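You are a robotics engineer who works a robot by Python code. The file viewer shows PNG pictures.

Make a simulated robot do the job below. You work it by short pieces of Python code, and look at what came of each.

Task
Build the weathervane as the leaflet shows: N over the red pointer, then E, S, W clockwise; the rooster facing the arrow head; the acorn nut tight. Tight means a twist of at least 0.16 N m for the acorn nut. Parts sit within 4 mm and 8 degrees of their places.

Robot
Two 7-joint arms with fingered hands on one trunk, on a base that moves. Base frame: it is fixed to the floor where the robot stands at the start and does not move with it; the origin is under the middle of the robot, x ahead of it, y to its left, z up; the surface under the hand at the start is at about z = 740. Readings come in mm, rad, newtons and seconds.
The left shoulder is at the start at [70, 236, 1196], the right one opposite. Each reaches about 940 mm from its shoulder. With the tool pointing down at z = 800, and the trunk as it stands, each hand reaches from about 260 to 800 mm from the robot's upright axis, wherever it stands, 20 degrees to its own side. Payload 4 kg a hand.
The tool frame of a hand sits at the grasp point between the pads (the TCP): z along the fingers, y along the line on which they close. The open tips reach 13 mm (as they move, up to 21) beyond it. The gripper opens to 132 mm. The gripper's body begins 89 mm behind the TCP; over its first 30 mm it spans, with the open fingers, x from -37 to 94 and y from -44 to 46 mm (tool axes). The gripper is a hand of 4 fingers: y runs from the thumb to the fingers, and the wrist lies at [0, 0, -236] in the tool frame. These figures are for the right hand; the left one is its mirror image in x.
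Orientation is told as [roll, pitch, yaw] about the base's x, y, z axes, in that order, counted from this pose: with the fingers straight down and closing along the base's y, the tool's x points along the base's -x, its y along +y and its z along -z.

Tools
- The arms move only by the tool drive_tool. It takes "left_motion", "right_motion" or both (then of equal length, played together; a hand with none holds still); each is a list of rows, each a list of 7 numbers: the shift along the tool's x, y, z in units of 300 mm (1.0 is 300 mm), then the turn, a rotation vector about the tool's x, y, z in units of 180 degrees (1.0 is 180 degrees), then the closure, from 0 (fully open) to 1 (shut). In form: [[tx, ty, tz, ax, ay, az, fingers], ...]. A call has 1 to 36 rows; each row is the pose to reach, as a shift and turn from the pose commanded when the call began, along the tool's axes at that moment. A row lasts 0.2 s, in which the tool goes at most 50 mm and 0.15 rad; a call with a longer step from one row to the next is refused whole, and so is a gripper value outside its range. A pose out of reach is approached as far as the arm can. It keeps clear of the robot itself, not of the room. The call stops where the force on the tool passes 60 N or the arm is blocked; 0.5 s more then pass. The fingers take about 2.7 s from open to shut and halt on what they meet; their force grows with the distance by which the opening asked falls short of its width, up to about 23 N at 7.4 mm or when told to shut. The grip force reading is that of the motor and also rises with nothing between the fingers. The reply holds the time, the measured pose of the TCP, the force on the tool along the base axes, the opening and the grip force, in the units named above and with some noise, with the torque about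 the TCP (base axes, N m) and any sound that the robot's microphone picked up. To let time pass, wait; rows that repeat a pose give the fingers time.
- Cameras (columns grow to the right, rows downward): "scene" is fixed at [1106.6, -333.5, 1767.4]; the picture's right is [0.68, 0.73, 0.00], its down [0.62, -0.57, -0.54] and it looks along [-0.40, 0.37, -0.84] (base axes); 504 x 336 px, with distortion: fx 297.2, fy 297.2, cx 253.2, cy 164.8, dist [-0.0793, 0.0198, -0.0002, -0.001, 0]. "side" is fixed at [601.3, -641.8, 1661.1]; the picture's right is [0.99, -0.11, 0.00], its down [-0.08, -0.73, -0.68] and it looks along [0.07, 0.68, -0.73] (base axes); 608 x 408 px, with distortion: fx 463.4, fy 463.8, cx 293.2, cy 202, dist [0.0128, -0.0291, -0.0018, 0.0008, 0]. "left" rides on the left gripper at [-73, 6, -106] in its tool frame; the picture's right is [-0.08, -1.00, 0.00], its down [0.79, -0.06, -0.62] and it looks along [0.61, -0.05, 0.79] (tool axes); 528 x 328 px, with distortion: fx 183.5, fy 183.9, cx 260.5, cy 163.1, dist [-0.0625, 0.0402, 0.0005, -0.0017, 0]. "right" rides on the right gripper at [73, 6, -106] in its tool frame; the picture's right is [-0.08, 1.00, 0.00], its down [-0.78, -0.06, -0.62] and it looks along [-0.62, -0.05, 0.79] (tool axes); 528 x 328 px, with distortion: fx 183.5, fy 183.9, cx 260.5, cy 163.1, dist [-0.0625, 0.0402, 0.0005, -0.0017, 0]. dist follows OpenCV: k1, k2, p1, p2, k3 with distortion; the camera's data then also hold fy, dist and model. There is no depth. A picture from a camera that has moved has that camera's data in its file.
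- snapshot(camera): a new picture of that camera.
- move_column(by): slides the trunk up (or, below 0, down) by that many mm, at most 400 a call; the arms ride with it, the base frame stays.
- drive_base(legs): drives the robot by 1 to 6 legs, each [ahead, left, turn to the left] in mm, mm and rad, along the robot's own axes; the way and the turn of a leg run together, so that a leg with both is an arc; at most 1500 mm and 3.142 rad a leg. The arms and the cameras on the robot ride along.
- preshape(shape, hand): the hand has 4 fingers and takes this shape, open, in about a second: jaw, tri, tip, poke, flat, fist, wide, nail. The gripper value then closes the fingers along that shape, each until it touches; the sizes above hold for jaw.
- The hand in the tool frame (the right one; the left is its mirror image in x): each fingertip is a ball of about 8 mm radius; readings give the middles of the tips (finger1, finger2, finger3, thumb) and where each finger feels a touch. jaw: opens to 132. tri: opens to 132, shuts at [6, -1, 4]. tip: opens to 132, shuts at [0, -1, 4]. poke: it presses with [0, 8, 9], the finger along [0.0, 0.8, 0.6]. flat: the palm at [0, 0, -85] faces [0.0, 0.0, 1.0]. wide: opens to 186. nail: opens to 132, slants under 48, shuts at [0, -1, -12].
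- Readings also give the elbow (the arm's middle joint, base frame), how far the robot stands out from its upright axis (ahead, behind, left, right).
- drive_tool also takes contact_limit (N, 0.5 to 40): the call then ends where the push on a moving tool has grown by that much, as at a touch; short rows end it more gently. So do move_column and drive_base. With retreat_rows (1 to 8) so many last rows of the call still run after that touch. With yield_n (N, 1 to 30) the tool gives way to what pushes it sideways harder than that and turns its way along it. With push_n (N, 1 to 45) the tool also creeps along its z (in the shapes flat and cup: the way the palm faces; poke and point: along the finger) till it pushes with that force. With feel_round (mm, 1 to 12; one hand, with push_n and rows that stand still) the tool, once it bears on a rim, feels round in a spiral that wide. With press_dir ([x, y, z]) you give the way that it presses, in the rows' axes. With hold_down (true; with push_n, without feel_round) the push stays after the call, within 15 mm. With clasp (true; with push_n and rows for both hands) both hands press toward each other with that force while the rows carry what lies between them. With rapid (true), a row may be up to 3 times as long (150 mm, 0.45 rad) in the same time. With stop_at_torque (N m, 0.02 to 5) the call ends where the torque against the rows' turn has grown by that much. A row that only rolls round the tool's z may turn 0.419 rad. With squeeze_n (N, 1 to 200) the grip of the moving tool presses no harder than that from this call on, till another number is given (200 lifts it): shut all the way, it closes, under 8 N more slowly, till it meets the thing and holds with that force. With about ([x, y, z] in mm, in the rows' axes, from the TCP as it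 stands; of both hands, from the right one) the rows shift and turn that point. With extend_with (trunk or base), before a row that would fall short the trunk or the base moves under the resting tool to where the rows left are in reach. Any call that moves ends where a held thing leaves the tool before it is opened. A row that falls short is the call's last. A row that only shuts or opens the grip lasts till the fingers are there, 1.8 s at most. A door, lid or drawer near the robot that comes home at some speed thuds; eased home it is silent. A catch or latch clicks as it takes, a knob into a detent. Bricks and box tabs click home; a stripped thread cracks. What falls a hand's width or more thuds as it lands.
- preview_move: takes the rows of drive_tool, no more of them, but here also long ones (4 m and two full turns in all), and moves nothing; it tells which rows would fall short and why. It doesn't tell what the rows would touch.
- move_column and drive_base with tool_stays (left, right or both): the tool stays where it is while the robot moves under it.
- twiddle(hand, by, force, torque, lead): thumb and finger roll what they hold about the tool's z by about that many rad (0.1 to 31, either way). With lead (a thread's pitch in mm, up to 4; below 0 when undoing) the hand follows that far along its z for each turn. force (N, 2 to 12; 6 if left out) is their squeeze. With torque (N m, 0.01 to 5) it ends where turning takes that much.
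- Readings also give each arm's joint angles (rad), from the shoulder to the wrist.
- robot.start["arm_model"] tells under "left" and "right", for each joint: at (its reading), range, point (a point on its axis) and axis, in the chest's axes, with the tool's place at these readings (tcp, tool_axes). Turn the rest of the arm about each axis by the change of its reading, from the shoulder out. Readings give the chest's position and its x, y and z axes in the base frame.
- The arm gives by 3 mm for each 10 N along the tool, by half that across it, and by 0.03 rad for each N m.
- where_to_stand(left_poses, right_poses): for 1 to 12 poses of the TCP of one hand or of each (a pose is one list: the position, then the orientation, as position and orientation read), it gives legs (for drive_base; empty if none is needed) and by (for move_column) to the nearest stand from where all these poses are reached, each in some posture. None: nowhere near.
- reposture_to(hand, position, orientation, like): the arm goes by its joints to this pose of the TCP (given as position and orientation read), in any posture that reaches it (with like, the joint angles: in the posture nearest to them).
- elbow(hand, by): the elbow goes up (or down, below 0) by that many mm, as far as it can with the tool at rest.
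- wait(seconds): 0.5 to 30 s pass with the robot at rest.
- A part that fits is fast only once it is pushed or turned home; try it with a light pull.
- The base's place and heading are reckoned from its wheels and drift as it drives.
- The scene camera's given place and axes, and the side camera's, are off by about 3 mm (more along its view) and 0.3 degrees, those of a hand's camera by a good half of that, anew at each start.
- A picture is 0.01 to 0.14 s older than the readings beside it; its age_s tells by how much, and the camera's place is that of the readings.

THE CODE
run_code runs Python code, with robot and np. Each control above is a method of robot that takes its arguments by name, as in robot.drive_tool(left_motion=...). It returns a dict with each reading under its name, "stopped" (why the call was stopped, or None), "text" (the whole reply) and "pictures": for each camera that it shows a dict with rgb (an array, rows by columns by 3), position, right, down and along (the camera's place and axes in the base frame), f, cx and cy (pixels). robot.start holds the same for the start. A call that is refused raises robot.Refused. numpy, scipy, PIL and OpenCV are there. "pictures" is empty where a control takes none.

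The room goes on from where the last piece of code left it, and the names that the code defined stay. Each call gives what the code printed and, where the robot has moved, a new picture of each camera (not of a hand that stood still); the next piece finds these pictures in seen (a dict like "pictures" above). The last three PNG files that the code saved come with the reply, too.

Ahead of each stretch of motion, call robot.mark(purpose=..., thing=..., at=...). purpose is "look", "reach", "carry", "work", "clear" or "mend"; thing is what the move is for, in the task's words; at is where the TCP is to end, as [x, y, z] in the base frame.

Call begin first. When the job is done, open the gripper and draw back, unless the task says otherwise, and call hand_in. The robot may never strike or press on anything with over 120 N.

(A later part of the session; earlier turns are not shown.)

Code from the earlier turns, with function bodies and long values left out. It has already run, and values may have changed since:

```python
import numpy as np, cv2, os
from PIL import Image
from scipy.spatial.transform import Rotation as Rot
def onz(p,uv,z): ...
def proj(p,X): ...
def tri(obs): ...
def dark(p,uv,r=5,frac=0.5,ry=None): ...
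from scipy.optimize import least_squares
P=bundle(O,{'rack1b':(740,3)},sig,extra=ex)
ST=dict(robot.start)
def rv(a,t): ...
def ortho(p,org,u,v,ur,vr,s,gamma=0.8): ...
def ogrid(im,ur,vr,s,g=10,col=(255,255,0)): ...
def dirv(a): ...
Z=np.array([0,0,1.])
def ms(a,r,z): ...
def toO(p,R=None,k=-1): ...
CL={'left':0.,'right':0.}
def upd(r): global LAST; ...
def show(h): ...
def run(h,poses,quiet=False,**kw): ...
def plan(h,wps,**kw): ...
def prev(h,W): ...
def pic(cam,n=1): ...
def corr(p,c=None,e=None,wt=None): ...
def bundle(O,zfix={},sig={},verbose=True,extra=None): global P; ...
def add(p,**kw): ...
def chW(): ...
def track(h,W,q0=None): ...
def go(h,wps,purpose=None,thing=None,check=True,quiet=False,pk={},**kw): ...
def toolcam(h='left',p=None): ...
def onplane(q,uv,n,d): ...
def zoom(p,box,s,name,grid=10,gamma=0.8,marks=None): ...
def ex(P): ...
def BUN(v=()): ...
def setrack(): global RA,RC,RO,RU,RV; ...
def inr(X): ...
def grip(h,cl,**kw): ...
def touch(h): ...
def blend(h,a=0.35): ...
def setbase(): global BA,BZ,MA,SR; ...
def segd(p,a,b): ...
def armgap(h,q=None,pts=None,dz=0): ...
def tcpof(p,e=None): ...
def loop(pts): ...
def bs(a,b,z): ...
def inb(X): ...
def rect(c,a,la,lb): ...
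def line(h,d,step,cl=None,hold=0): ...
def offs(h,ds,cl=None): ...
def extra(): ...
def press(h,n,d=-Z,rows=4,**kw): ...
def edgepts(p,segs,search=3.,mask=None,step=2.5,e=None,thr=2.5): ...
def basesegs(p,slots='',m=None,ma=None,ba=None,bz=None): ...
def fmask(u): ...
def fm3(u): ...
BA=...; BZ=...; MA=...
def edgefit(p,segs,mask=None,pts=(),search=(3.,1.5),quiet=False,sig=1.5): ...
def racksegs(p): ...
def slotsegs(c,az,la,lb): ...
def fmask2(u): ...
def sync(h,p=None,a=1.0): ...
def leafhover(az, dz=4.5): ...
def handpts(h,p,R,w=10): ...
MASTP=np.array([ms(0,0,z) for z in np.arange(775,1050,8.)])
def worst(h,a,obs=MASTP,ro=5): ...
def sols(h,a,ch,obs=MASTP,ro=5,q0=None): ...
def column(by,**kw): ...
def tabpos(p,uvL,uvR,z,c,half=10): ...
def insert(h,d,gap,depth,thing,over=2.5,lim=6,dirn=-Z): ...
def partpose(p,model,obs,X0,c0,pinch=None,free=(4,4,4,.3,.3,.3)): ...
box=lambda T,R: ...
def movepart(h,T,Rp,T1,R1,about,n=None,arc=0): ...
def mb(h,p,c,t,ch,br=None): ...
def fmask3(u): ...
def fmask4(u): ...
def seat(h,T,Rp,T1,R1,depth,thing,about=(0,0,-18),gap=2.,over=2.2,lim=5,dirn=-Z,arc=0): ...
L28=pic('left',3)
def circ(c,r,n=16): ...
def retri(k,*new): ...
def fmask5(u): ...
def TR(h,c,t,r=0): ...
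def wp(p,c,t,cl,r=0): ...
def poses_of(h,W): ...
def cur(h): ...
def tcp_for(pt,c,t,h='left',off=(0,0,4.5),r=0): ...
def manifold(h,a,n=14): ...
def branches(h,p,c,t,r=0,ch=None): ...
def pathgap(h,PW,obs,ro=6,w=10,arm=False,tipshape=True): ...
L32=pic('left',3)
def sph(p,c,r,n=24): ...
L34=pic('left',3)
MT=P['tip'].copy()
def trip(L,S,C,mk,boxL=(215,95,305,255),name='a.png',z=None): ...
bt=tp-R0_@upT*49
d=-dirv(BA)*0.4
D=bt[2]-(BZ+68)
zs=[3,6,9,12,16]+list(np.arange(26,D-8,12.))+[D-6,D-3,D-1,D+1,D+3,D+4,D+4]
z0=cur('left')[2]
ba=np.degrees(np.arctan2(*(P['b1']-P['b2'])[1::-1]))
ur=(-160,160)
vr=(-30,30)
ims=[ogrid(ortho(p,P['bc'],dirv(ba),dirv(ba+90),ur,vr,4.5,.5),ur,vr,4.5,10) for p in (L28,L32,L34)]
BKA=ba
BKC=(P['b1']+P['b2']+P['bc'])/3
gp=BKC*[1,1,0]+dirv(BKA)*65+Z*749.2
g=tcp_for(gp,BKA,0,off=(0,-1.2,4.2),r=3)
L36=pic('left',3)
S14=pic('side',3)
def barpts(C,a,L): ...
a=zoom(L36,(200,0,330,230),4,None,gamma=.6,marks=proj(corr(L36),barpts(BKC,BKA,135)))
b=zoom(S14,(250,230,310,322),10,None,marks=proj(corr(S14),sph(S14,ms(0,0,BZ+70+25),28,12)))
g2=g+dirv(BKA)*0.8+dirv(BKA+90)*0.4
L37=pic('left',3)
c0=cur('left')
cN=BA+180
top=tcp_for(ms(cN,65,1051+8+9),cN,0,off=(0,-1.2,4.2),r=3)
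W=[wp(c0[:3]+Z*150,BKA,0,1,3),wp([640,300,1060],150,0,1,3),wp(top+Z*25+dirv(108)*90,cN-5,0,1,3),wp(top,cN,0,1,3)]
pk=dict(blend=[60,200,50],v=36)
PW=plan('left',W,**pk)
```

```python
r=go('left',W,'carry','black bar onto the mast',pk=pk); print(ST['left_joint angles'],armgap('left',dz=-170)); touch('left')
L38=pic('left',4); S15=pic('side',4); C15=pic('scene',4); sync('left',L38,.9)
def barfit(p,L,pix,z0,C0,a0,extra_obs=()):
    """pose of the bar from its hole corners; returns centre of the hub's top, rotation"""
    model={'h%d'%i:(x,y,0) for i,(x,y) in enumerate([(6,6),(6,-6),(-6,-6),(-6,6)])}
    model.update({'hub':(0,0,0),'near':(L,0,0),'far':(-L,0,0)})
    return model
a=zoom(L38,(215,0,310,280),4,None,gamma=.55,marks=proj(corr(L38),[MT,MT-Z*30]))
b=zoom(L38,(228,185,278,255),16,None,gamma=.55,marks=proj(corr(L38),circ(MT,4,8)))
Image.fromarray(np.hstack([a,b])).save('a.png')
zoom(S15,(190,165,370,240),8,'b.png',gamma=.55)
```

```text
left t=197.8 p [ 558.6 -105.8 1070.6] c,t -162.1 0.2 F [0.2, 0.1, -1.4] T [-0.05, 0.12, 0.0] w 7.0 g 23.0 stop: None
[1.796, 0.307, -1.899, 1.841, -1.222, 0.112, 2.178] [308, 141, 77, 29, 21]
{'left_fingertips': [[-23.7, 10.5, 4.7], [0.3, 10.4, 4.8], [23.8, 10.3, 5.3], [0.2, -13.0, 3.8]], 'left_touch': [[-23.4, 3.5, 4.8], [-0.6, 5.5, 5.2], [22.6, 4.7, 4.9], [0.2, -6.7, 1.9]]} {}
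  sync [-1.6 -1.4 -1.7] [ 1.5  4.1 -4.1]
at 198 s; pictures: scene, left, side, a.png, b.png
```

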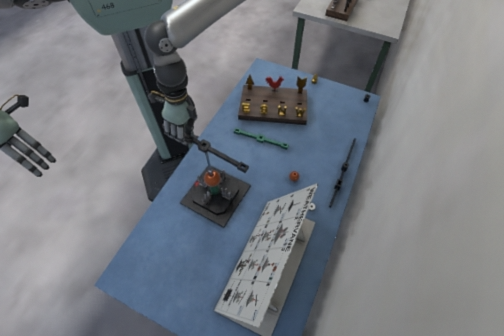

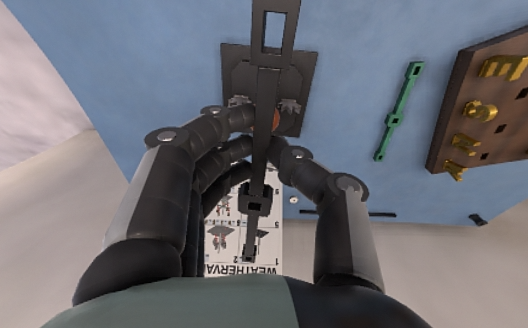

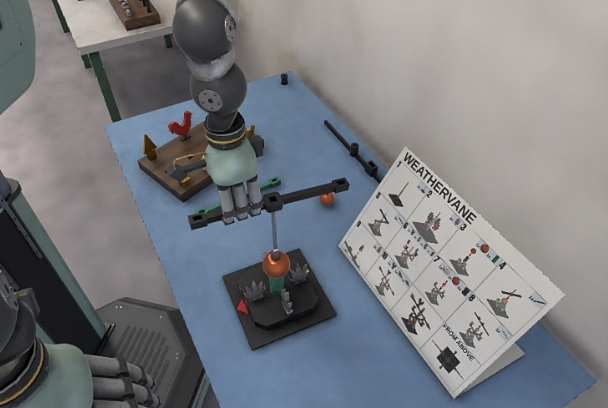

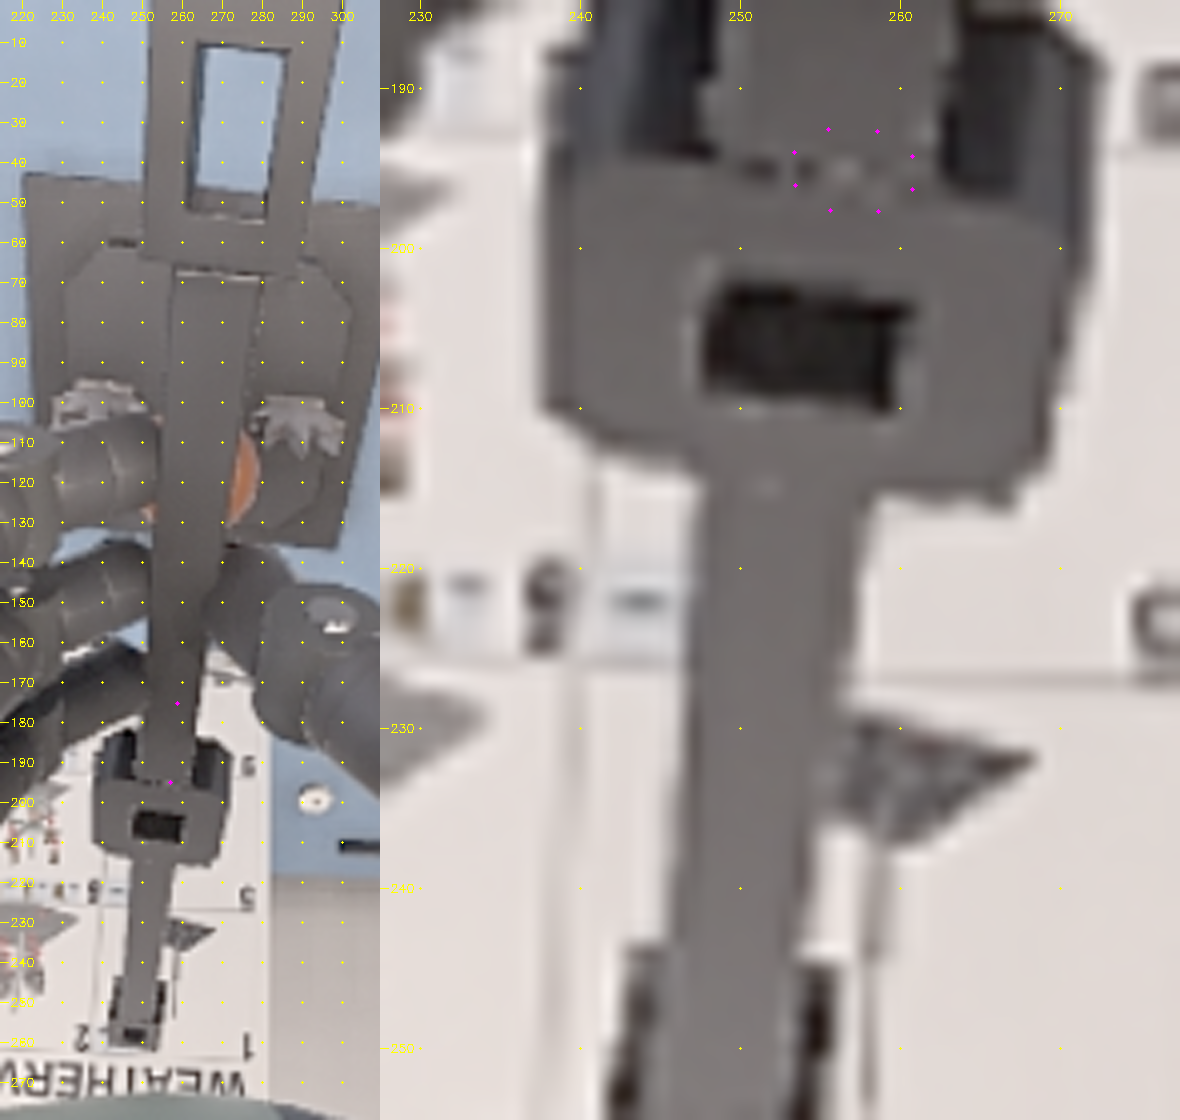

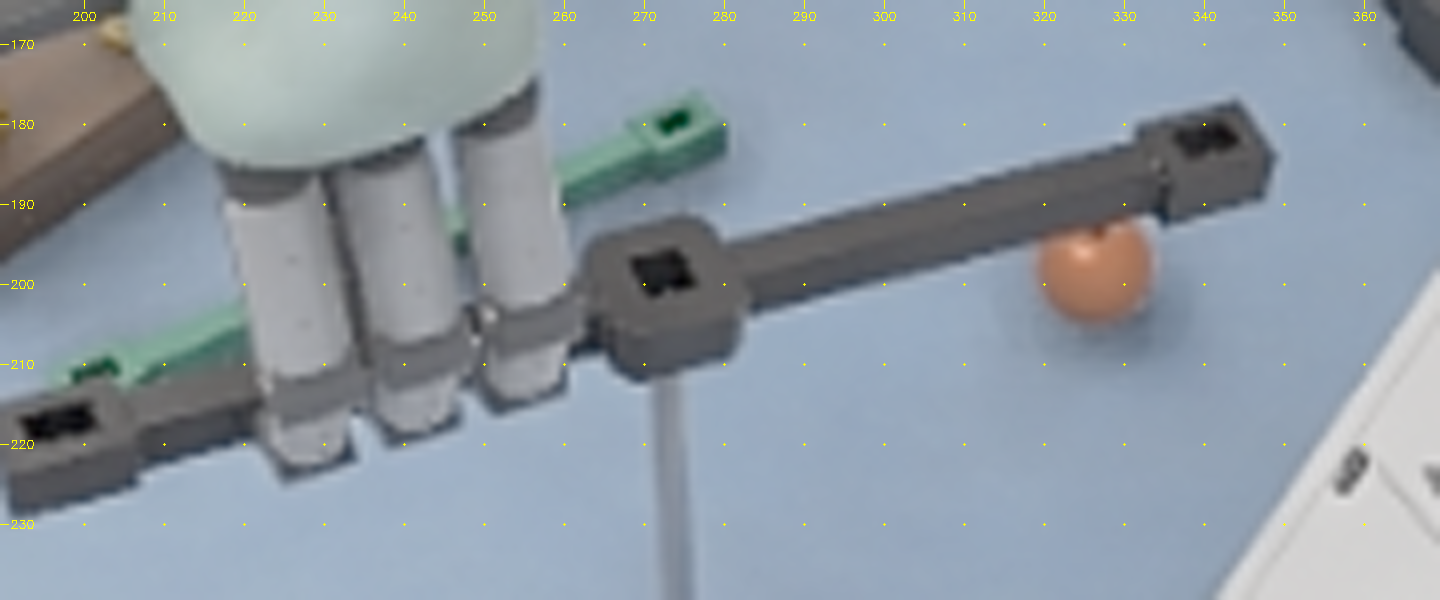

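```python
def multipose(obs,X0,R0,free=(15,15,15,.3,.3,.3),quiet=False,extra=None):
    """obs: list of (picture, model point, pixel, sigma)"""
    qs=[corr(o[0]) for o in obs]
    def res(x):
        R=Rot.from_rotvec(x[3:]).as_matrix()@R0; T=X0+x[:3]
        r=[(proj(q,R@np.array(o[1],float)+T)[0]-o[2])/o[3] for q,o in zip(qs,obs)]+[x/np.array(free)]
        if extra: r.append(extra(T,R))
        return np.concatenate(r)
    s=least_squares(res,np.zeros(6),loss='soft_l1',f_scale=2); R=Rot.from_rotvec(s.x[3:]).as_matrix()@R0; T=X0+s.x[:3]
    cov=np.linalg.inv(s.jac.T@s.jac)
    if not quiet:
        print('  resid',[(proj(q,R@np.array(o[1],float)+T)[0]-o[2]).round(1).tolist() for q,o in zip(qs,obs)])
        print('  T-X0 (part axes)',(R0.T@s.x[:3]).round(2),'rot deg',np.degrees(R0.T@s.x[3:]).round(2),'sd',np.sqrt(np.diag(cov))[:3].round(1),np.degrees(np.sqrt(np.diag(cov))[3:]).round(1))
    return T,R
edgefit(L38,basesegs(L38,''),lambda u:(248<u[0]<298 and u[1]<70) or u[1]>100 and u[0]<275 or u[1]>134); sync('left',L38,.7)
RN=rv(Z,np.radians(cN)); X0=MT*[1,1,0]+Z*1072
def barobs(L,S,Lh,near,hub,far,Sp,hl=7.5,hw=4.5):
    o=[(L,(Lh+x,y,0),uv,.5) for (x,y),uv in zip([(hl,hw),(hl,-hw),(-hl,-hw),(-hl,hw)],near)]
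    o+=[(L,(x,y,0),uv,.4) for (x,y),uv in zip([(6,6),(6,-6),(-6,-6),(-6,6)],hub)]
    if far: o.append((L,(-Lh,0,0),far,.5))
    o+=[(S,(x,0,0),uv,.3) for x,uv in zip((Lh,0,-Lh),Sp) if uv]
    return o
o=barobs(L38,S15,135,[(263.6,10.2),(287.1,11.7),(281,54.4),(261.4,52.6)],[(248.4,202),(261,203.4),(259.6,210.3),(247.6,209)],(248,258),[dark(S15,(196.6,217.2),6,ry=4),dark(S15,(272.4,198.2),6,ry=5),dark(S15,(340,181.7),5,ry=3)])
T,Rb=multipose(o,X0,RN)
for x in (0,-135):
    uv=proj(corr(C15),T+Rb@[x,0,0])[0]; print(uv,dark(C15,uv,3))
print('mast tip in side',proj(corr(S15),MT),'hub bottom',inb(T+Rb@[0,0,-16]),inb(MT))
```

```text
fit n 49 rms 0.11 e [0.8 0.4 0.2] [-0.9  1.9 -0.1]
  sync [-0.1  0.7 -0.1] [ 1.8  2.3 -1.9]
  resid [[1.1, 0.6], [-1.0, 1.7], [-0.5, -0.7], [0.1, -1.1], [-0.5, -0.1], [-0.1, -0.1], [0.2, 0.1], [-0.2, 0.1], [0.2, 0.2], [-0.4, -0.6], [-0.4, -0.1], [-0.7, 0.1]]
  T-X0 (part axes) [ 0.65  0.87 -5.77] rot deg [-0.69 -5.2  -1.13] sd [0.1 0.2 0.2] [2.  0.7 0.1]
[203.16807832 143.86252429] (np.float64(203.19846958175722), np.float64(144.01354371123995))
[242.10609008 165.37200275] (np.float64(242.8869023575129), np.float64(165.13290383513072))
mast tip in side [[272.50174388 203.90080219]] hub bottom [  -1.77   -1.13 1050.3 ] [ 3.30000e-01 -4.60000e-01  1.05091e+03]
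at 198 s; pictures: none, as the robot has not moved
```

```python
q=corr(L36); pts=np.array([onz(q,uv,756) for uv in [(266,9.3),(283.3,10.7),(279,42.5),(263.6,41.3)]]); hp=np.array([onz(q,uv,756) for uv in [(250.3,185),(262.6,186),(261.8,193.8),(249.8,193)]])
Rk=rv(Z,np.radians(BKA)); print(((pts-hp.mean(0))@Rk).round(1),((hp-hp.mean(0))@Rk).round(1))
o=barobs(L38,S15,135,[(263.6,10.2),(287.1,11.7),(281,54.4),(261.4,52.6)],[(248.4,202),(261,203.4),(259.6,210.3),(247.6,209)],(248,258),[dark(S15,(196.6,217.2),6,ry=4),dark(S15,(272.4,198.2),6,ry=5),dark(S15,(340,181.7),5,ry=3)],hl=7.8,hw=4.8)
o+=[(C15,(0,0,0),(203.2,144.0),.4),(C15,(-135,0,0),(242.9,165.1),.4)]
T,Rb=multipose(o,X0,RN); print('hub bottom',inb(T+Rb@[0,0,-16]),inb(MT))
mk=[T+Rb@np.array(a,float) for a in [(x,y,z) for x in(-149,-121,121,149) for y in (10,) for z in(0,-16)]+[(x,16,z) for x in(-10,10) for z in(0,-16)]]+[MT]
zoom(S15,(185,165,355,235),8,'b.png',gamma=.55,marks=proj(corr(S15),mk))
```

```text
[[142.7   4.1   0. ]
 [142.9  -5.6   0. ]
 [127.9  -5.3   0. ]
 [127.6   4.1   0. ]] [[ 5.7  6.2  0. ]
 [ 5.9 -6.1  0. ]
 [-5.5 -6.3  0. ]
 [-6.1  6.2  0. ]]
  resid [[0.5, 0.0], [-0.3, 1.3], [-0.0, 0.1], [-0.5, -0.5], [-0.4, -0.2], [-0.0, -0.3], [0.2, 0.0], [-0.1, 0.0], [0.2, 0.4], [-0.3, -0.3], [-0.3, -0.1], [-0.6, -0.1], [0.0, -0.1], [-0.7, 0.2]]
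  T-X0 (part axes) [ 0.5   0.83 -6.02] rot deg [-0.42 -4.96 -1.1 ] sd [0.1 0.2 0.2] [2.  0.7 0.1]
hub bottom [  -1.56   -1.16 1050.04] [ 3.30000e-01 -4.60000e-01  1.05091e+03]
at 198 s; pictures: b.png
```

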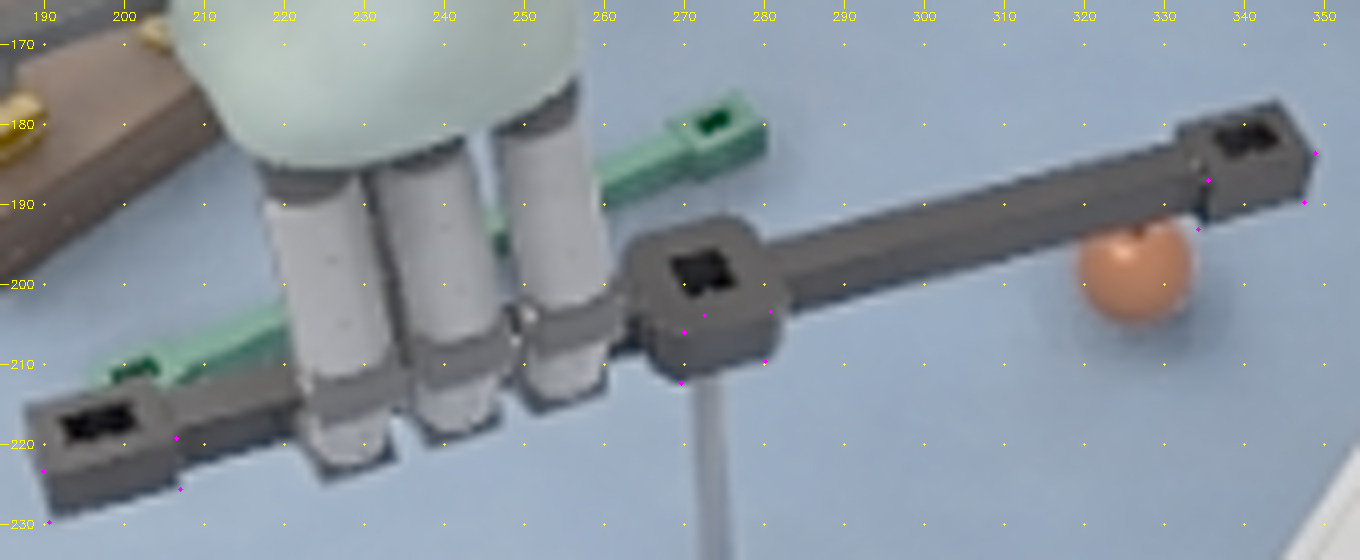

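```python
ps=movepart('left',T,Rb,MT*[1,1,0]+Z*1066.5,RN,(0,0,-16),n=3)
p,R,cl=ps[-1]; D=1050.5-926
S_=np.cumsum([2,4,7,10,13,14,14,14,14,13,10,6,3.5]); S_=S_/S_[-1]*D
ps+=[(p-Z*z,R,cl) for z in S_]
r=run('left',ps); print(ST['left_joint angles']); touch('left')
L39=pic('left',4); S16=pic('side',4); C16=pic('scene',4)
a=zoom(L39,(215,0,310,280),4,None,gamma=.55)
b=zoom(L39,(228,170,278,240),16,None,gamma=.55)
Image.fromarray(np.hstack([a,b])).save('a.png')
zoom(S16,(200,205,350,285),8,'b.png',gamma=.55)
```

```text
left t=201.4 p [ 560.6 -105.9  940.4] c,t -161.3 -4.8 F [-0.7, 0.0, -2.0] T [-0.06, 0.11, 0.02] w 7.2 g 22.5 stop: None
[1.578, 0.202, -2.063, 1.707, -1.08, -0.161, 2.159]
{'left_fingertips': [[-23.7, 10.5, 4.7], [0.3, 10.4, 4.8], [23.8, 10.3, 5.3], [0.2, -13.0, 3.8]], 'left_touch': [[-23.1, 3.8, 3.8], [-0.5, 5.2, 5.4], [22.9, 4.9, 4.5], [0.7, -6.9, 2.6]]} {}
at 201 s; pictures: scene, left, side, a.png, b.png
```

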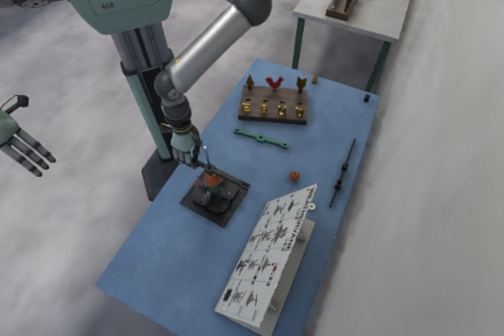

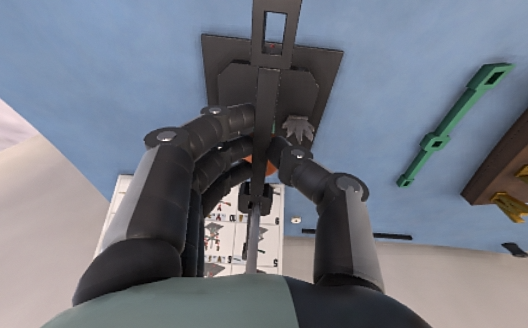

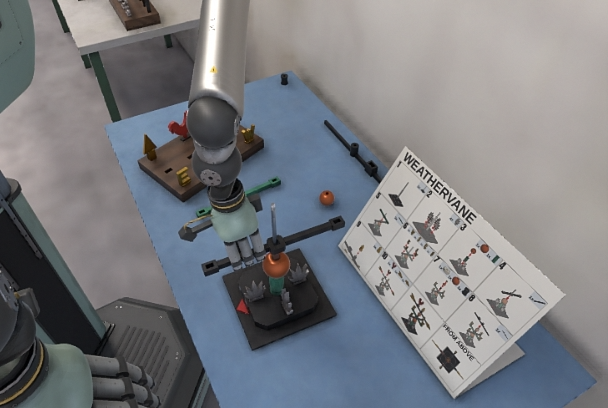

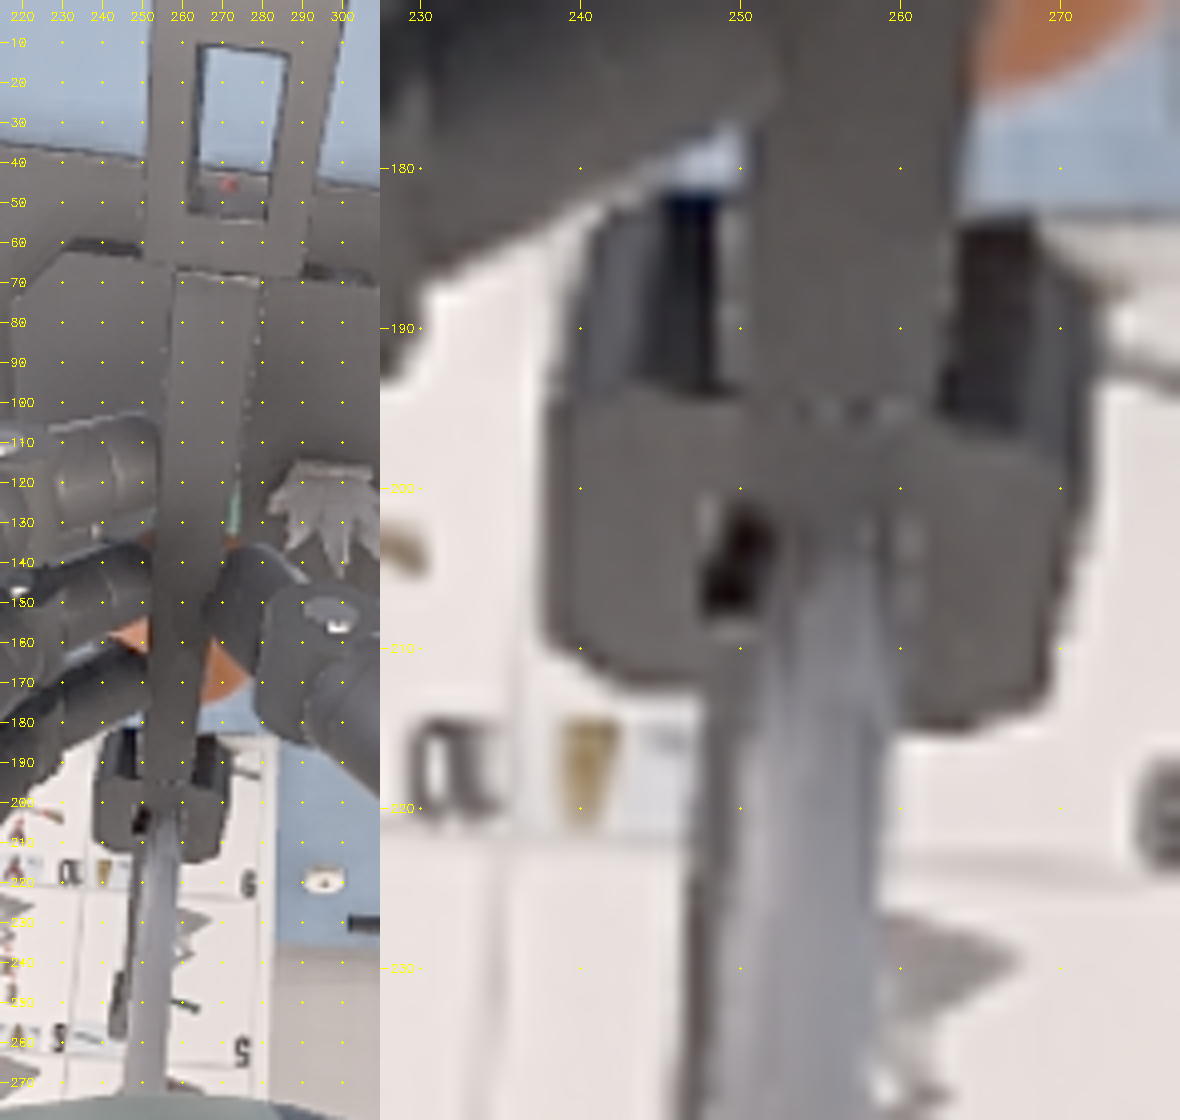

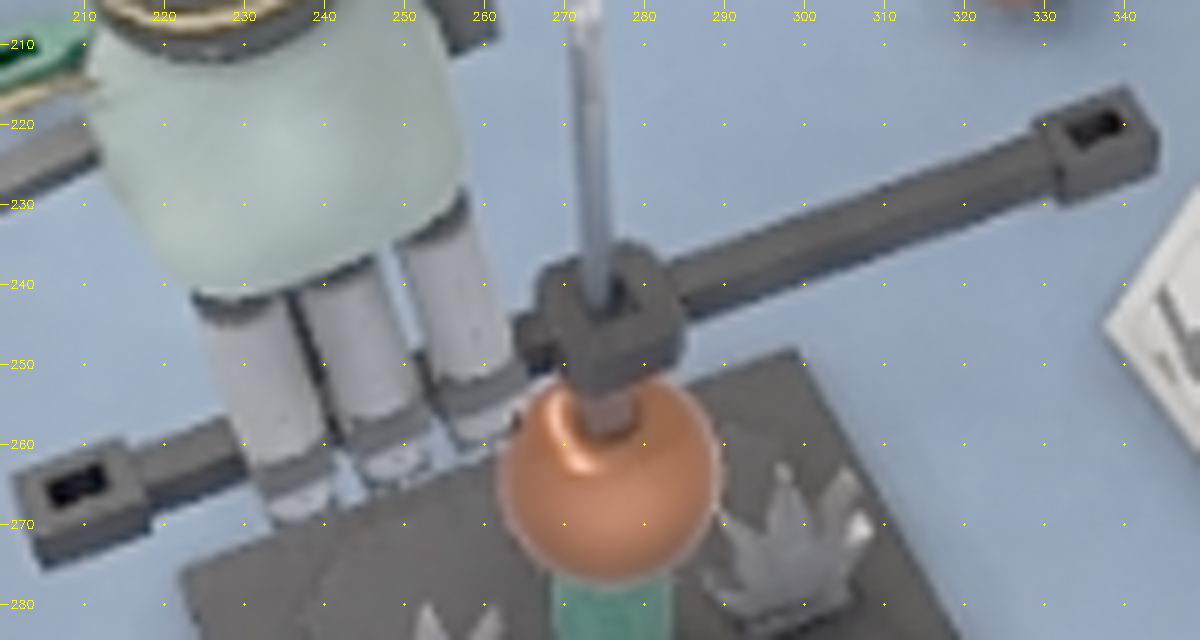

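```python
edgefit(L39,basesegs(L39,''),lambda u:(246<u[0]<300 and u[1]<75) or u[1]>100 and u[0]<315 or u[1]>150); sync('left',L39,.9)
o=barobs(L39,S16,135,[(263.6,10.4),(287.2,12.3),(281.2,54.6),(261.4,52.8)],[(248.4,201),(261,202.4),(259.6,209.3),(247.6,208)],None,[dark(S16,(209,265),6,ry=4),None,dark(S16,(336,220.3),5,ry=3)],hl=7.7,hw=4.85)
X0=MA+Z*942
T,Rb=multipose(o,X0,RN); print('hub bottom',inb(T+Rb@[0,0,-16]))
q=corr(L39); print('rod at hub top',inb(onz(q,(256.2,205.3),T[2])),'hole',inb(T))
BALLTOP=BZ+70+50
left=seat('left',T,Rb,MA+Z*(BALLTOP+16),RN,917-BALLTOP+4,'black bar down onto the ball',about=(0,0,-16),gap=4,over=3,lim=6)
```

```text
fit n 53 rms 0.15 e [-1.2  0.3 -0.1] [ 0.  -0.4 -1.3]
  sync [ 1.6 -0.3 -0.8] [ 1.3  1.  -0. ]
  resid [[0.4, -0.0], [-0.1, 0.9], [0.0, -0.2], [-0.5, -0.8], [-0.3, 0.0], [0.1, -0.0], [0.4, 0.1], [0.0, 0.2], [0.1, -0.0], [-0.3, 0.2]]
  T-X0 (part axes) [-1.62  1.63 -1.73] rot deg [ 0.   -0.72  0.15] sd [0.1 0.2 0.2] [2.  0.7 0.1]
hub bottom [  1.42  -1.63 924.28]
rod at hub top [1.1900e+00 2.6000e-01 9.4027e+02] hole [  1.62  -1.63 940.27]
left t=204.8 p [ 559.  -106.6  903.5] c,t -161.4 -5.8 F [1.0, 0.7, 2.5] T [0.04, -0.03, -0.04] w 7.3 g 22.9 stop: None
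    ['left_mean force: [2.39, 0.91, 1.94]']
  left to go -0.5
at 205 s; pictures: scene, left, side
```

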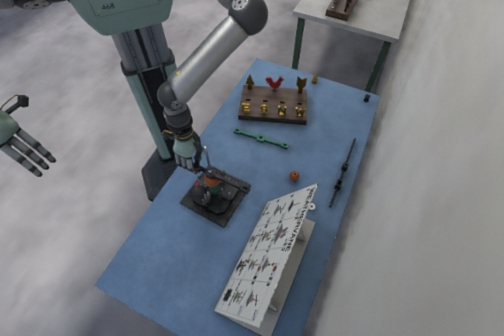

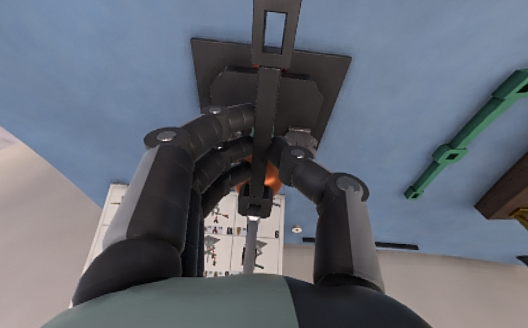

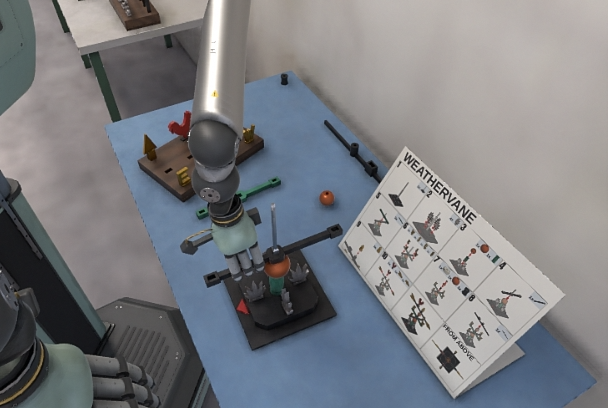

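```python
robot.mark(purpose='clear',thing='black bar',at=[float(a) for a in toO(cur('left')[:3]+Z*45)])
r=grip('left',0.76,quiet=True); sync('left',None,1.)
c0=cur('left'); c0[3]%=360
GA_=np.degrees(np.arctan2(*(P['g1']-P['g2'])[1::-1]))%360; GC=(P['g1']+P['g2']+P['gc'])/3; GL=np.linalg.norm(P['g1']-P['g2'])/2; print(GA_,GC,GL)
gp=GC*[1,1,0]+dirv(GA_)*60+Z*750.2
g=tcp_for(gp,GA_,0,off=(0,-1.2,4.2),r=1.5)
W=[wp(c0[:3]+Z*55+dirv(cN)*8,c0[3],-4,.76,3),wp(g+Z*150+dirv(-70)*40,GA_,0,.76,1.5),wp(g+Z*22,GA_,0,.76,1.5)]
r=go('left',W,'reach','green bar',pk=dict(blend=[30,80],v=38)); print(ST['left_joint angles'])
L40=pic('left',3); S17=pic('side',4); C17=pic('scene',4); sync('left',L40,.8)
a=zoom(L40,(215,10,310,250),3,None,gamma=.6,marks=proj(corr(L40),barpts(GC,GA_,GL)))
b=zoom(S17,(200,215,350,305),8,None,gamma=.6,marks=proj(corr(S17),barpts(MA+Z*(BALLTOP+16),BA,135)))
Image.fromarray(np.hstack([a,b])).save('a.png')
```

```text
{'left_fingertips': [[-23.9, 22.8, 4.6], [-0.3, 23.1, 5.9], [23.1, 24.7, 4.7], [0.2, -26.2, 3.4]]} {}
  sync [-0.4 -1.3  2. ] [-3.5 -2.4  1. ]
205.71448904214716 [544.29319706 228.78393286 755.49926862] 109.68328637373749
left t=209.9 p [490.4 202.1 776.2] c,t -154.2 -0.2 F [0.8, -0.9, -0.2] T [0.01, -0.02, 0.03] w 32.0 g 0.0 stop: None
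[1.1, 0.99, -2.133, 1.888, -0.653, -0.511, 1.51]
  sync [ 0.1  1.4 -1.5] [ 4.1 -2.7  1.8]
at 210 s; pictures: scene, left, side, a.png
```

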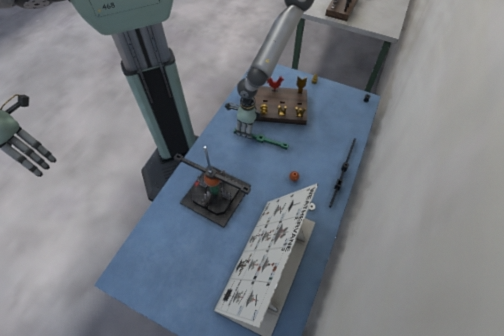

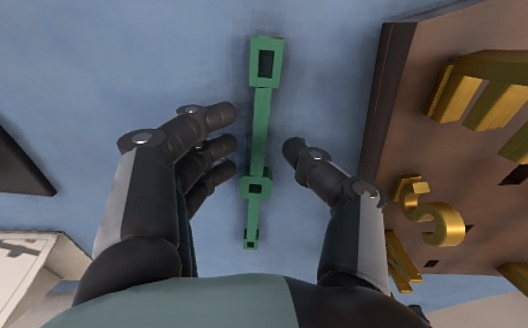

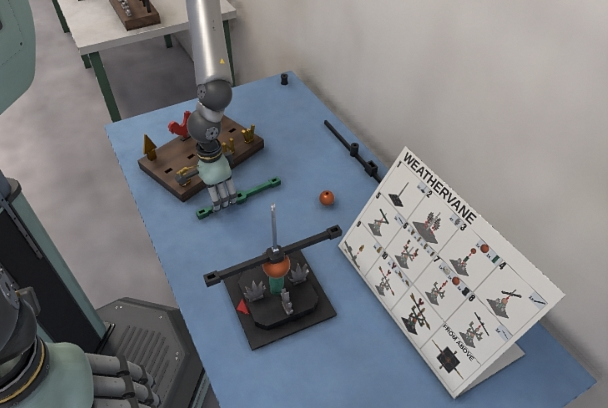

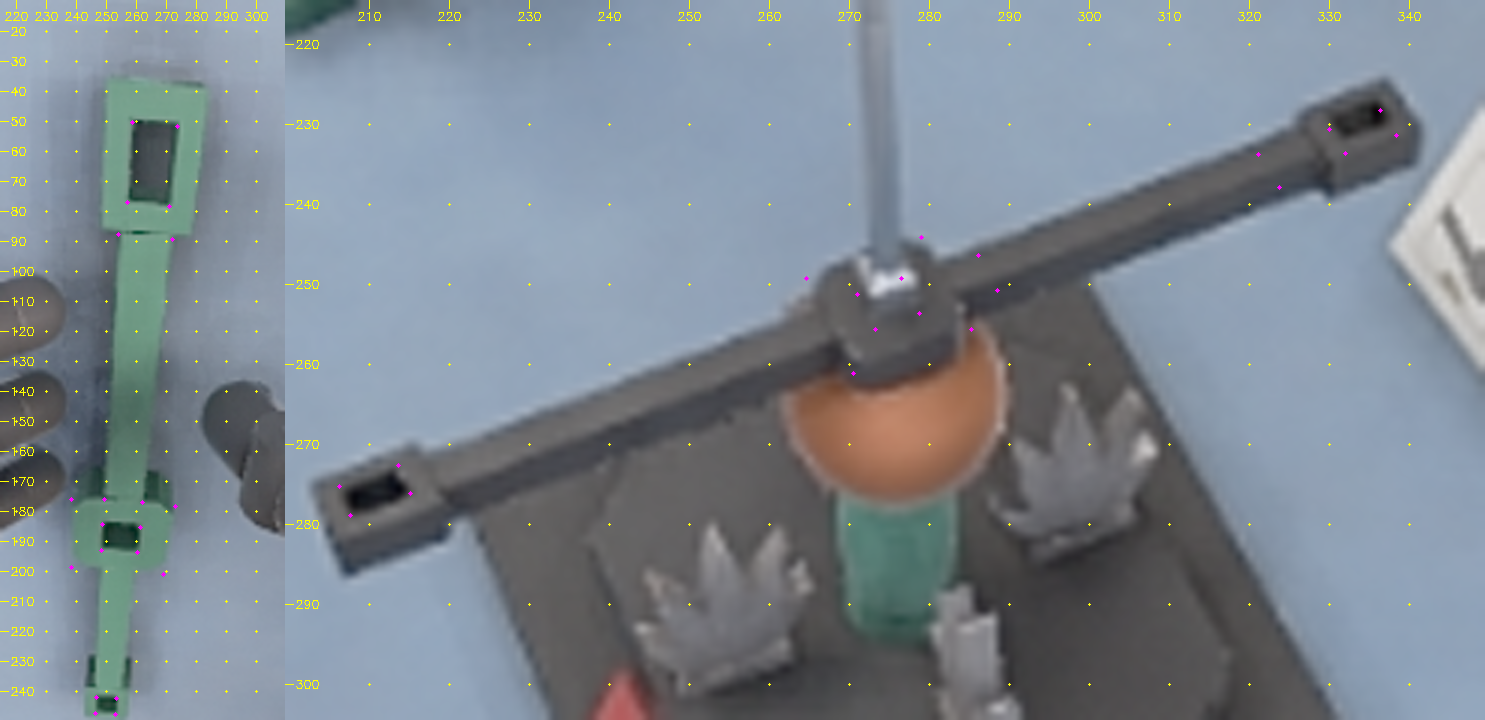

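```python
def barstate(S,C,az,L,z,quiet=False):
    out=[]
    for s in (1,-1):
        X=ms(az,s*L,z); us=dark(S,dark(S,proj(corr(S),X)[0],5,ry=4),5,ry=4); uc=dark(C,proj(corr(C),X)[0],3)
        Y,e=tri([(corr(S),us),(corr(C),uc)]); out.append(Y); print('  ',inb(Y),np.round(e,1).tolist())
    d=out[0]-out[1]; print('   yaw %.2f tilt %.2f'%((np.degrees(np.arctan2(d[1],d[0]))-az+180)%360-180,np.degrees(d[2]/2/L))); return out
barstate(S17,C17,BA,135,BALLTOP+16)
g2=g-dirv(GA_+90)*0.3
r=go('left',[wp(g2+Z*4,GA_,0,.82,1.5),wp(g2+Z*.2,GA_,0,.82,1.5)],pk=dict(v=12,blend=1,ease=3),check=False)
r=grip('left',1.0); sync('left',None,.5)
L41=pic('left',2)
c0=cur('left'); c0[3]%=360; cE=BA+90
top=tcp_for(ms(cE,60,1051+8+10),cE,-3.5,off=(0,-1.2,4.2),r=2)
W=[wp(c0[:3]+Z*130,GA_,0,1,1.5),wp([555,170,1060],150,-2,1,2),wp(top+Z*30+dirv(cE)*70,cE+3,-3.5,1,2),wp(top,cE,-3.5,1,2)]
pk=dict(blend=[60,150,40],v=32)
PW=plan('left',W,**pk)
def barclear(PW,off,L):
    o=[]
    for a in PW:
        pts=np.array([a[:3]-Z*(12+max(0,s)*.08)-dirv(a[3])*s for s in np.linspace(off-L,off+L,25)]); o.append(round(np.linalg.norm(pts[:,None]-MASTP[None],axis=2).min()))
    return o
print(barclear(PW,60,125))
r=go('left',W,'carry','green bar onto the mast',pk=pk); print(ST['left_joint angles'],armgap('left',dz=-155)); touch('left')
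L42=pic('left',4); S18=pic('side',4); C18=pic('scene',4)
a=zoom(L42,(215,20,310,280),4,None,gamma=.7)
b=zoom(L42,(228,175,278,240),16,None,gamma=.7,marks=proj(corr(L42),circ(MT,4,8)))
c=zoom(S18,(225,140,305,270),8,None,gamma=.7)
Image.fromarray(np.hstack([a,b,c])).save('a.png')
```

```text
[136.46   3.66 905.88] [[-0.1, -0.1], [-0.0, 0.1]]
   [-135.33   -1.99  906.54] [[-0.0, -0.0], [-0.0, 0.0]]
   yaw 1.19 tilt -0.14
left t=212.0 p [490.4 201.7 755.7] c,t -154.2 -0.3 F [0.1, -0.4, 0.0] T [-0.01, 0.0, 0.01] w 23.6 g 0.0 stop: None
left t=213.5 p [490.4 201.8 755.6] c,t -154.2 -0.3 F [0.0, 0.7, -0.4] T [0.02, -0.03, -0.01] w 7.6 g 22.9 stop: None
{'left_fingertips': [[-22.7, 11.2, 5.4], [0.1, 11.2, 5.1], [23.0, 11.6, 4.9], [0.0, -13.2, 2.7]], 'left_touch': [[-22.8, 4.6, 5.4], [0.4, 4.6, 4.7], [22.7, 4.7, 5.5], [-0.4, -7.0, 2.4]]} {}
  sync [-0.2 -0.2  1. ] [ 4.1 -3.6  1.7]
[315, 314, 314, 314, 311, 304, 292, 277, 259, 238, 213, 185, 154, 121, 87, 56, 35, 28, 19, 12, 9]
left t=218.8 p [ 601.5  -26.4 1072.6] c,t 108.2 -3.8 F [-0.3, -0.1, -1.5] T [0.08, 0.0, 0.0] w 7.6 g 22.9 stop: None
[1.826, 0.559, -1.944, 1.911, -1.201, 0.124, 0.426] [381, 160, 95, 31, 18]
{'left_fingertips': [[-23.0, 10.1, 5.5], [0.1, 11.2, 5.1], [23.0, 11.6, 4.9], [0.0, -13.2, 2.7]], 'left_touch': [[-22.0, 5.4, 5.2], [-0.2, 4.7, 4.9], [23.4, 5.6, 4.5], [0.7, -8.0, 3.7]]} {}
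at 219 s; pictures: scene, left, side, a.png
```

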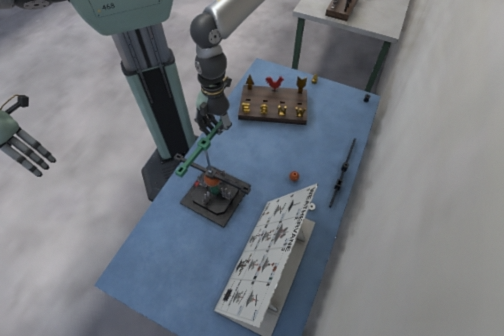

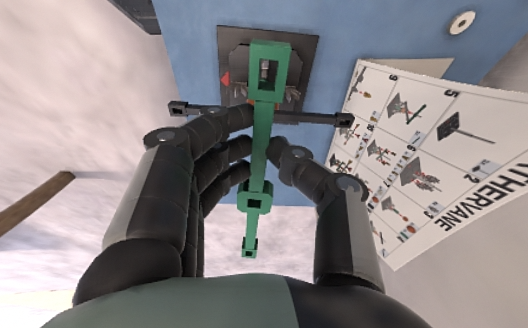

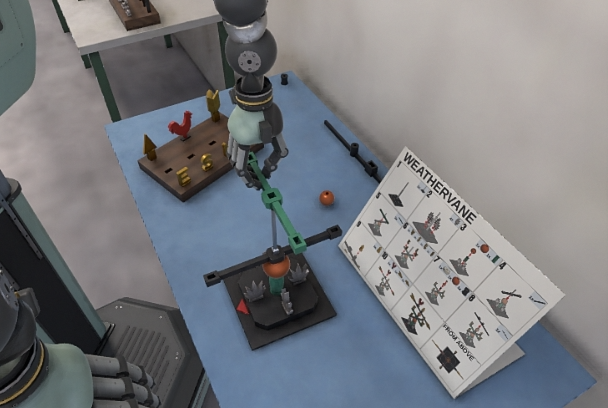

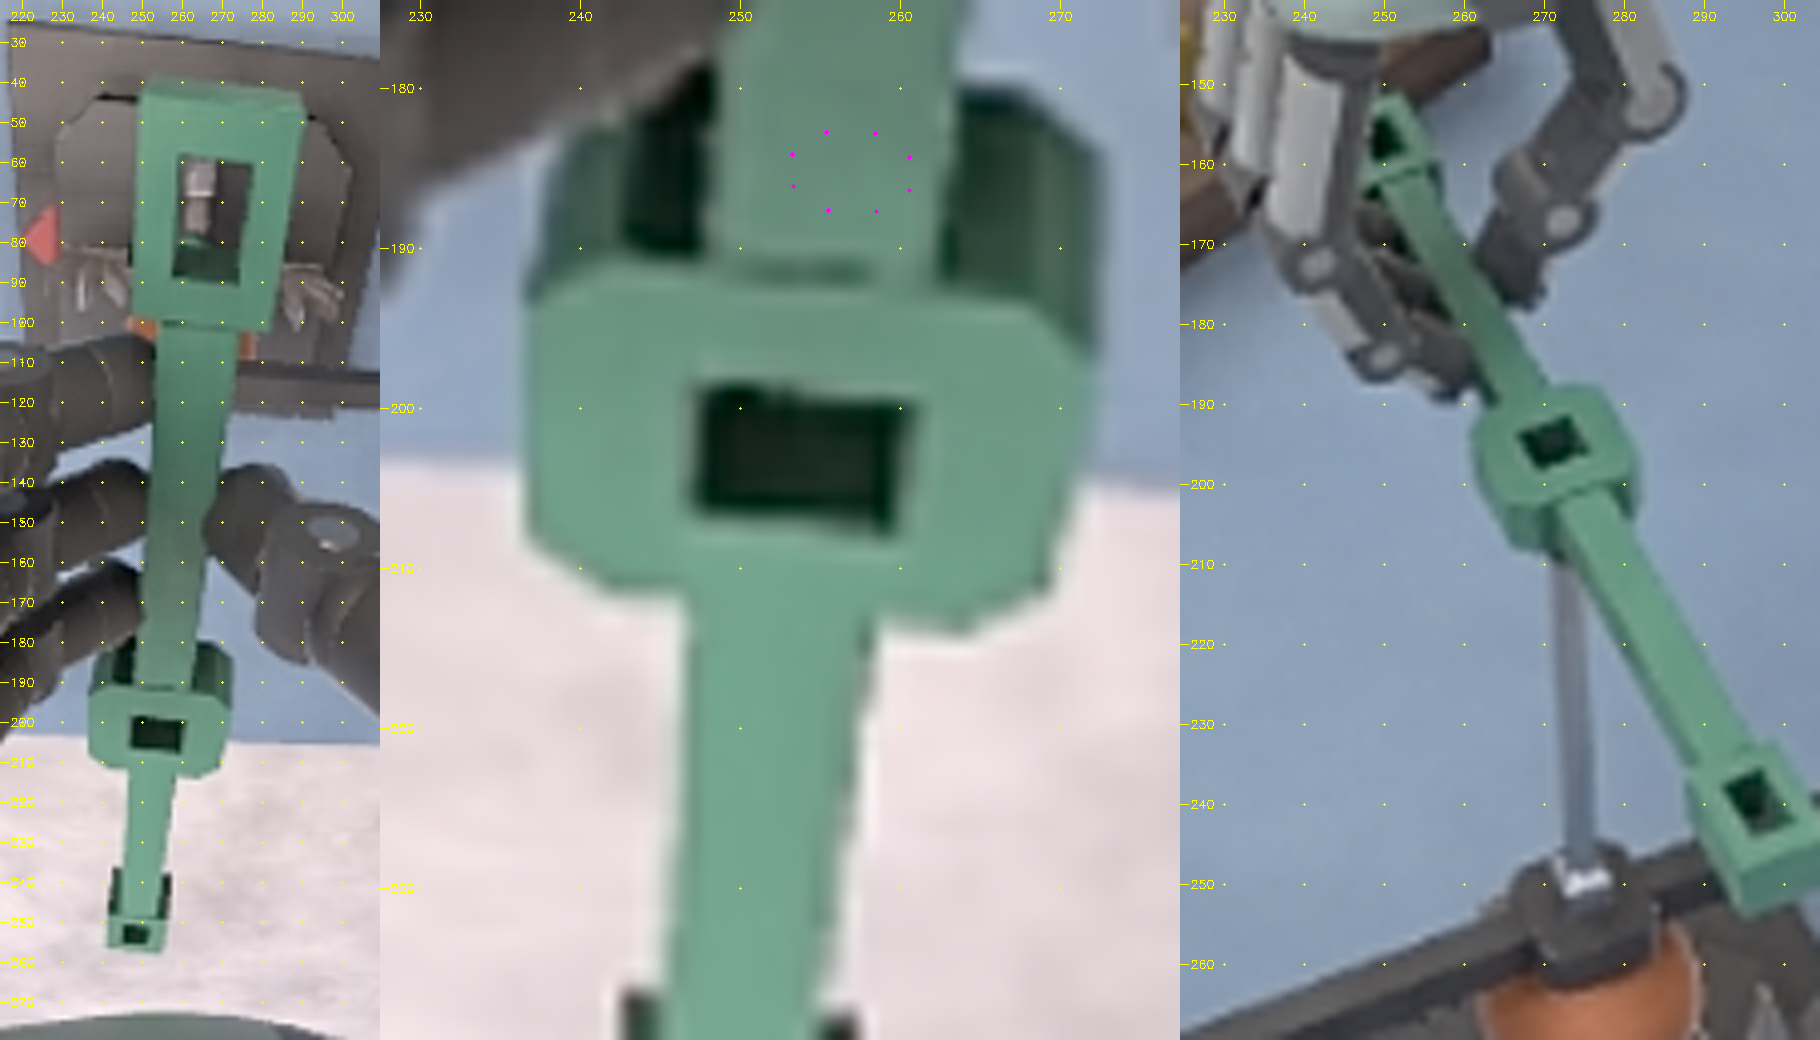

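```python
edgefit(L42,basesegs(L42,''),lambda u:(245<u[0]<293 and u[1]>35) or u[1]>100); sync('left',L42,.9)
RE=rv(Z,np.radians(cE)); X0=MT*[1,1,0]+Z*1076
o=barobs(L42,S18,109.8,[(258.8,57.8),(277.7,60),(274,90),(257.3,88.7)],[(247.3,198.3),(261,199.5),(259.7,207.9),(247,206.7)],(248.3,253),[None,(271.2,194.9),(296.3,239.6)],hl=7.7,hw=4.85)
T,Rb=multipose(o,X0,RE)
for x in (0,-109.8):
    uv=proj(corr(C18),T+Rb@[x,0,0])[0]; u2=dark(C18,uv,3); print(uv,u2); o.append((C18,(x,0,0),u2,.4))
T,Rb=multipose(o,X0,RE); print('hub bottom',inb(T+Rb@[0,0,-16]))
ps=movepart('left',T,Rb,MT*[1,1,0]+Z*1070,RE,(0,0,-16),n=2)
p,R,cl=ps[-1]; D=1054-927
S_=np.cumsum([2,4,7,10,13,14,14,14,14,13,10,6,3.5]); S_=S_/S_[-1]*D
ps+=[(p-Z*z,R,cl) for z in S_]
r=run('left',ps); print(ST['left_joint angles'])
L43=pic('left',4); S19=pic('side',4); C19=pic('scene',4)
a=zoom(L43,(240,45,300,110),12,None,gamma=.7)
b=zoom(L43,(228,178,278,230),15,None,gamma=.7)
c=zoom(S19,(255,225,315,303),10,None,gamma=.7)
Image.fromarray(np.hstack([a,b,c])).save('a.png')
```

```text
fit n 48 rms 0.14 e [0.3 0.3 0.4] [-0.8  0.3  0.4]
  sync [ 0.   0.4 -0.6] [-4.3 -4.1  1.7]
  resid [[0.0, -0.1], [0.5, -0.2], [0.1, 0.5], [-0.7, 0.0], [0.1, 0.1], [-0.2, 0.1], [0.0, -0.4], [-0.1, -0.3], [0.2, 0.6], [-0.2, 0.0], [0.2, 0.1]]
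  T-X0 (part axes) [ 0.97  1.51 -2.02] rot deg [-0.21  0.94 -0.54] sd [0.1 0.2 0.3] [0.7 2.  0.1]
[202.90817551 141.72413205] (np.float64(203.2252993503662), np.float64(141.75159055740468))
[180.06971552 168.92383889] (np.float64(180.29081469986855), np.float64(169.22851438278607))
  resid [[0.0, -0.1], [0.5, -0.2], [0.2, 0.5], [-0.7, 0.0], [0.1, 0.1], [-0.1, 0.1], [0.0, -0.4], [-0.1, -0.3], [0.2, 0.5], [-0.2, -0.0], [0.2, 0.1], [-0.3, -0.0], [-0.2, -0.3]]
  T-X0 (part axes) [ 1.    1.48 -2.02] rot deg [-0.22  0.87 -0.52] sd [0.1 0.2 0.3] [0.7 2.  0.1]
hub bottom [-1.09000e+00  3.00000e-01  1.05798e+03]
left t=222.3 p [602.8 -26.6 943. ] c,t 108.5 -2.6 F [-0.7, -0.1, -0.5] T [0.1, 0.01, 0.02] w 7.6 g 23.5 stop: None
[1.588, 0.483, -2.054, 1.733, -1.038, -0.038, 0.325]
at 222 s; pictures: scene, left, side
```

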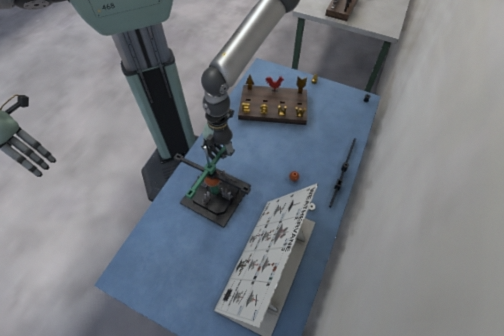

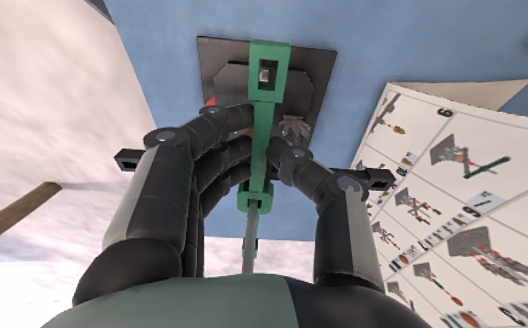

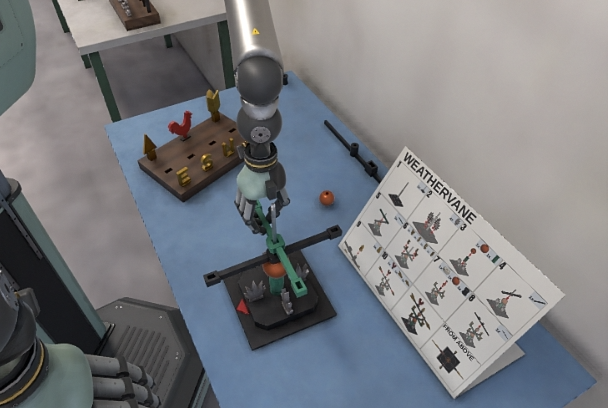

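```python
edgefit(L43,basesegs(L43,''),lambda u:(245<u[0]<295 and u[1]>35) or u[1]>100); sync('left',L43,.9)
p2,R2=tcpof(L42); p3,R3=tcpof(L43); T3=p3+R3@R2.T@(T-p2); Rb3=R3@R2.T@Rb; print(inb(T3))
mk=[T3+Rb3@np.array(a,float) for a in [(x,y,0) for x in(-6,6,102.1,117.5) for y in((6,-6) if x<50 else (4.85,-4.85))]+[(-109.8,0,0)]]
a=zoom(L43,(240,45,300,110),10,None,gamma=.7,marks=proj(corr(L43),mk))
b=zoom(L43,(228,178,278,228),13,None,gamma=.7,marks=proj(corr(L43),mk))
c=zoom(S19,(255,230,315,295),10,None,gamma=.7,marks=proj(corr(S19),mk))
Image.fromarray(np.hstack([a,b,c])).save('c.png')
```

```text
fit n 54 rms 0.16 e [-0.2 -0.9  0.1] [ 1.1 -0.5  0.3]
  sync [0.3 0.7 0.5] [ 0.4  3.  -0.3]
[9.9000e-01 2.1000e-01 9.4328e+02]
at 222 s; pictures: c.png
```

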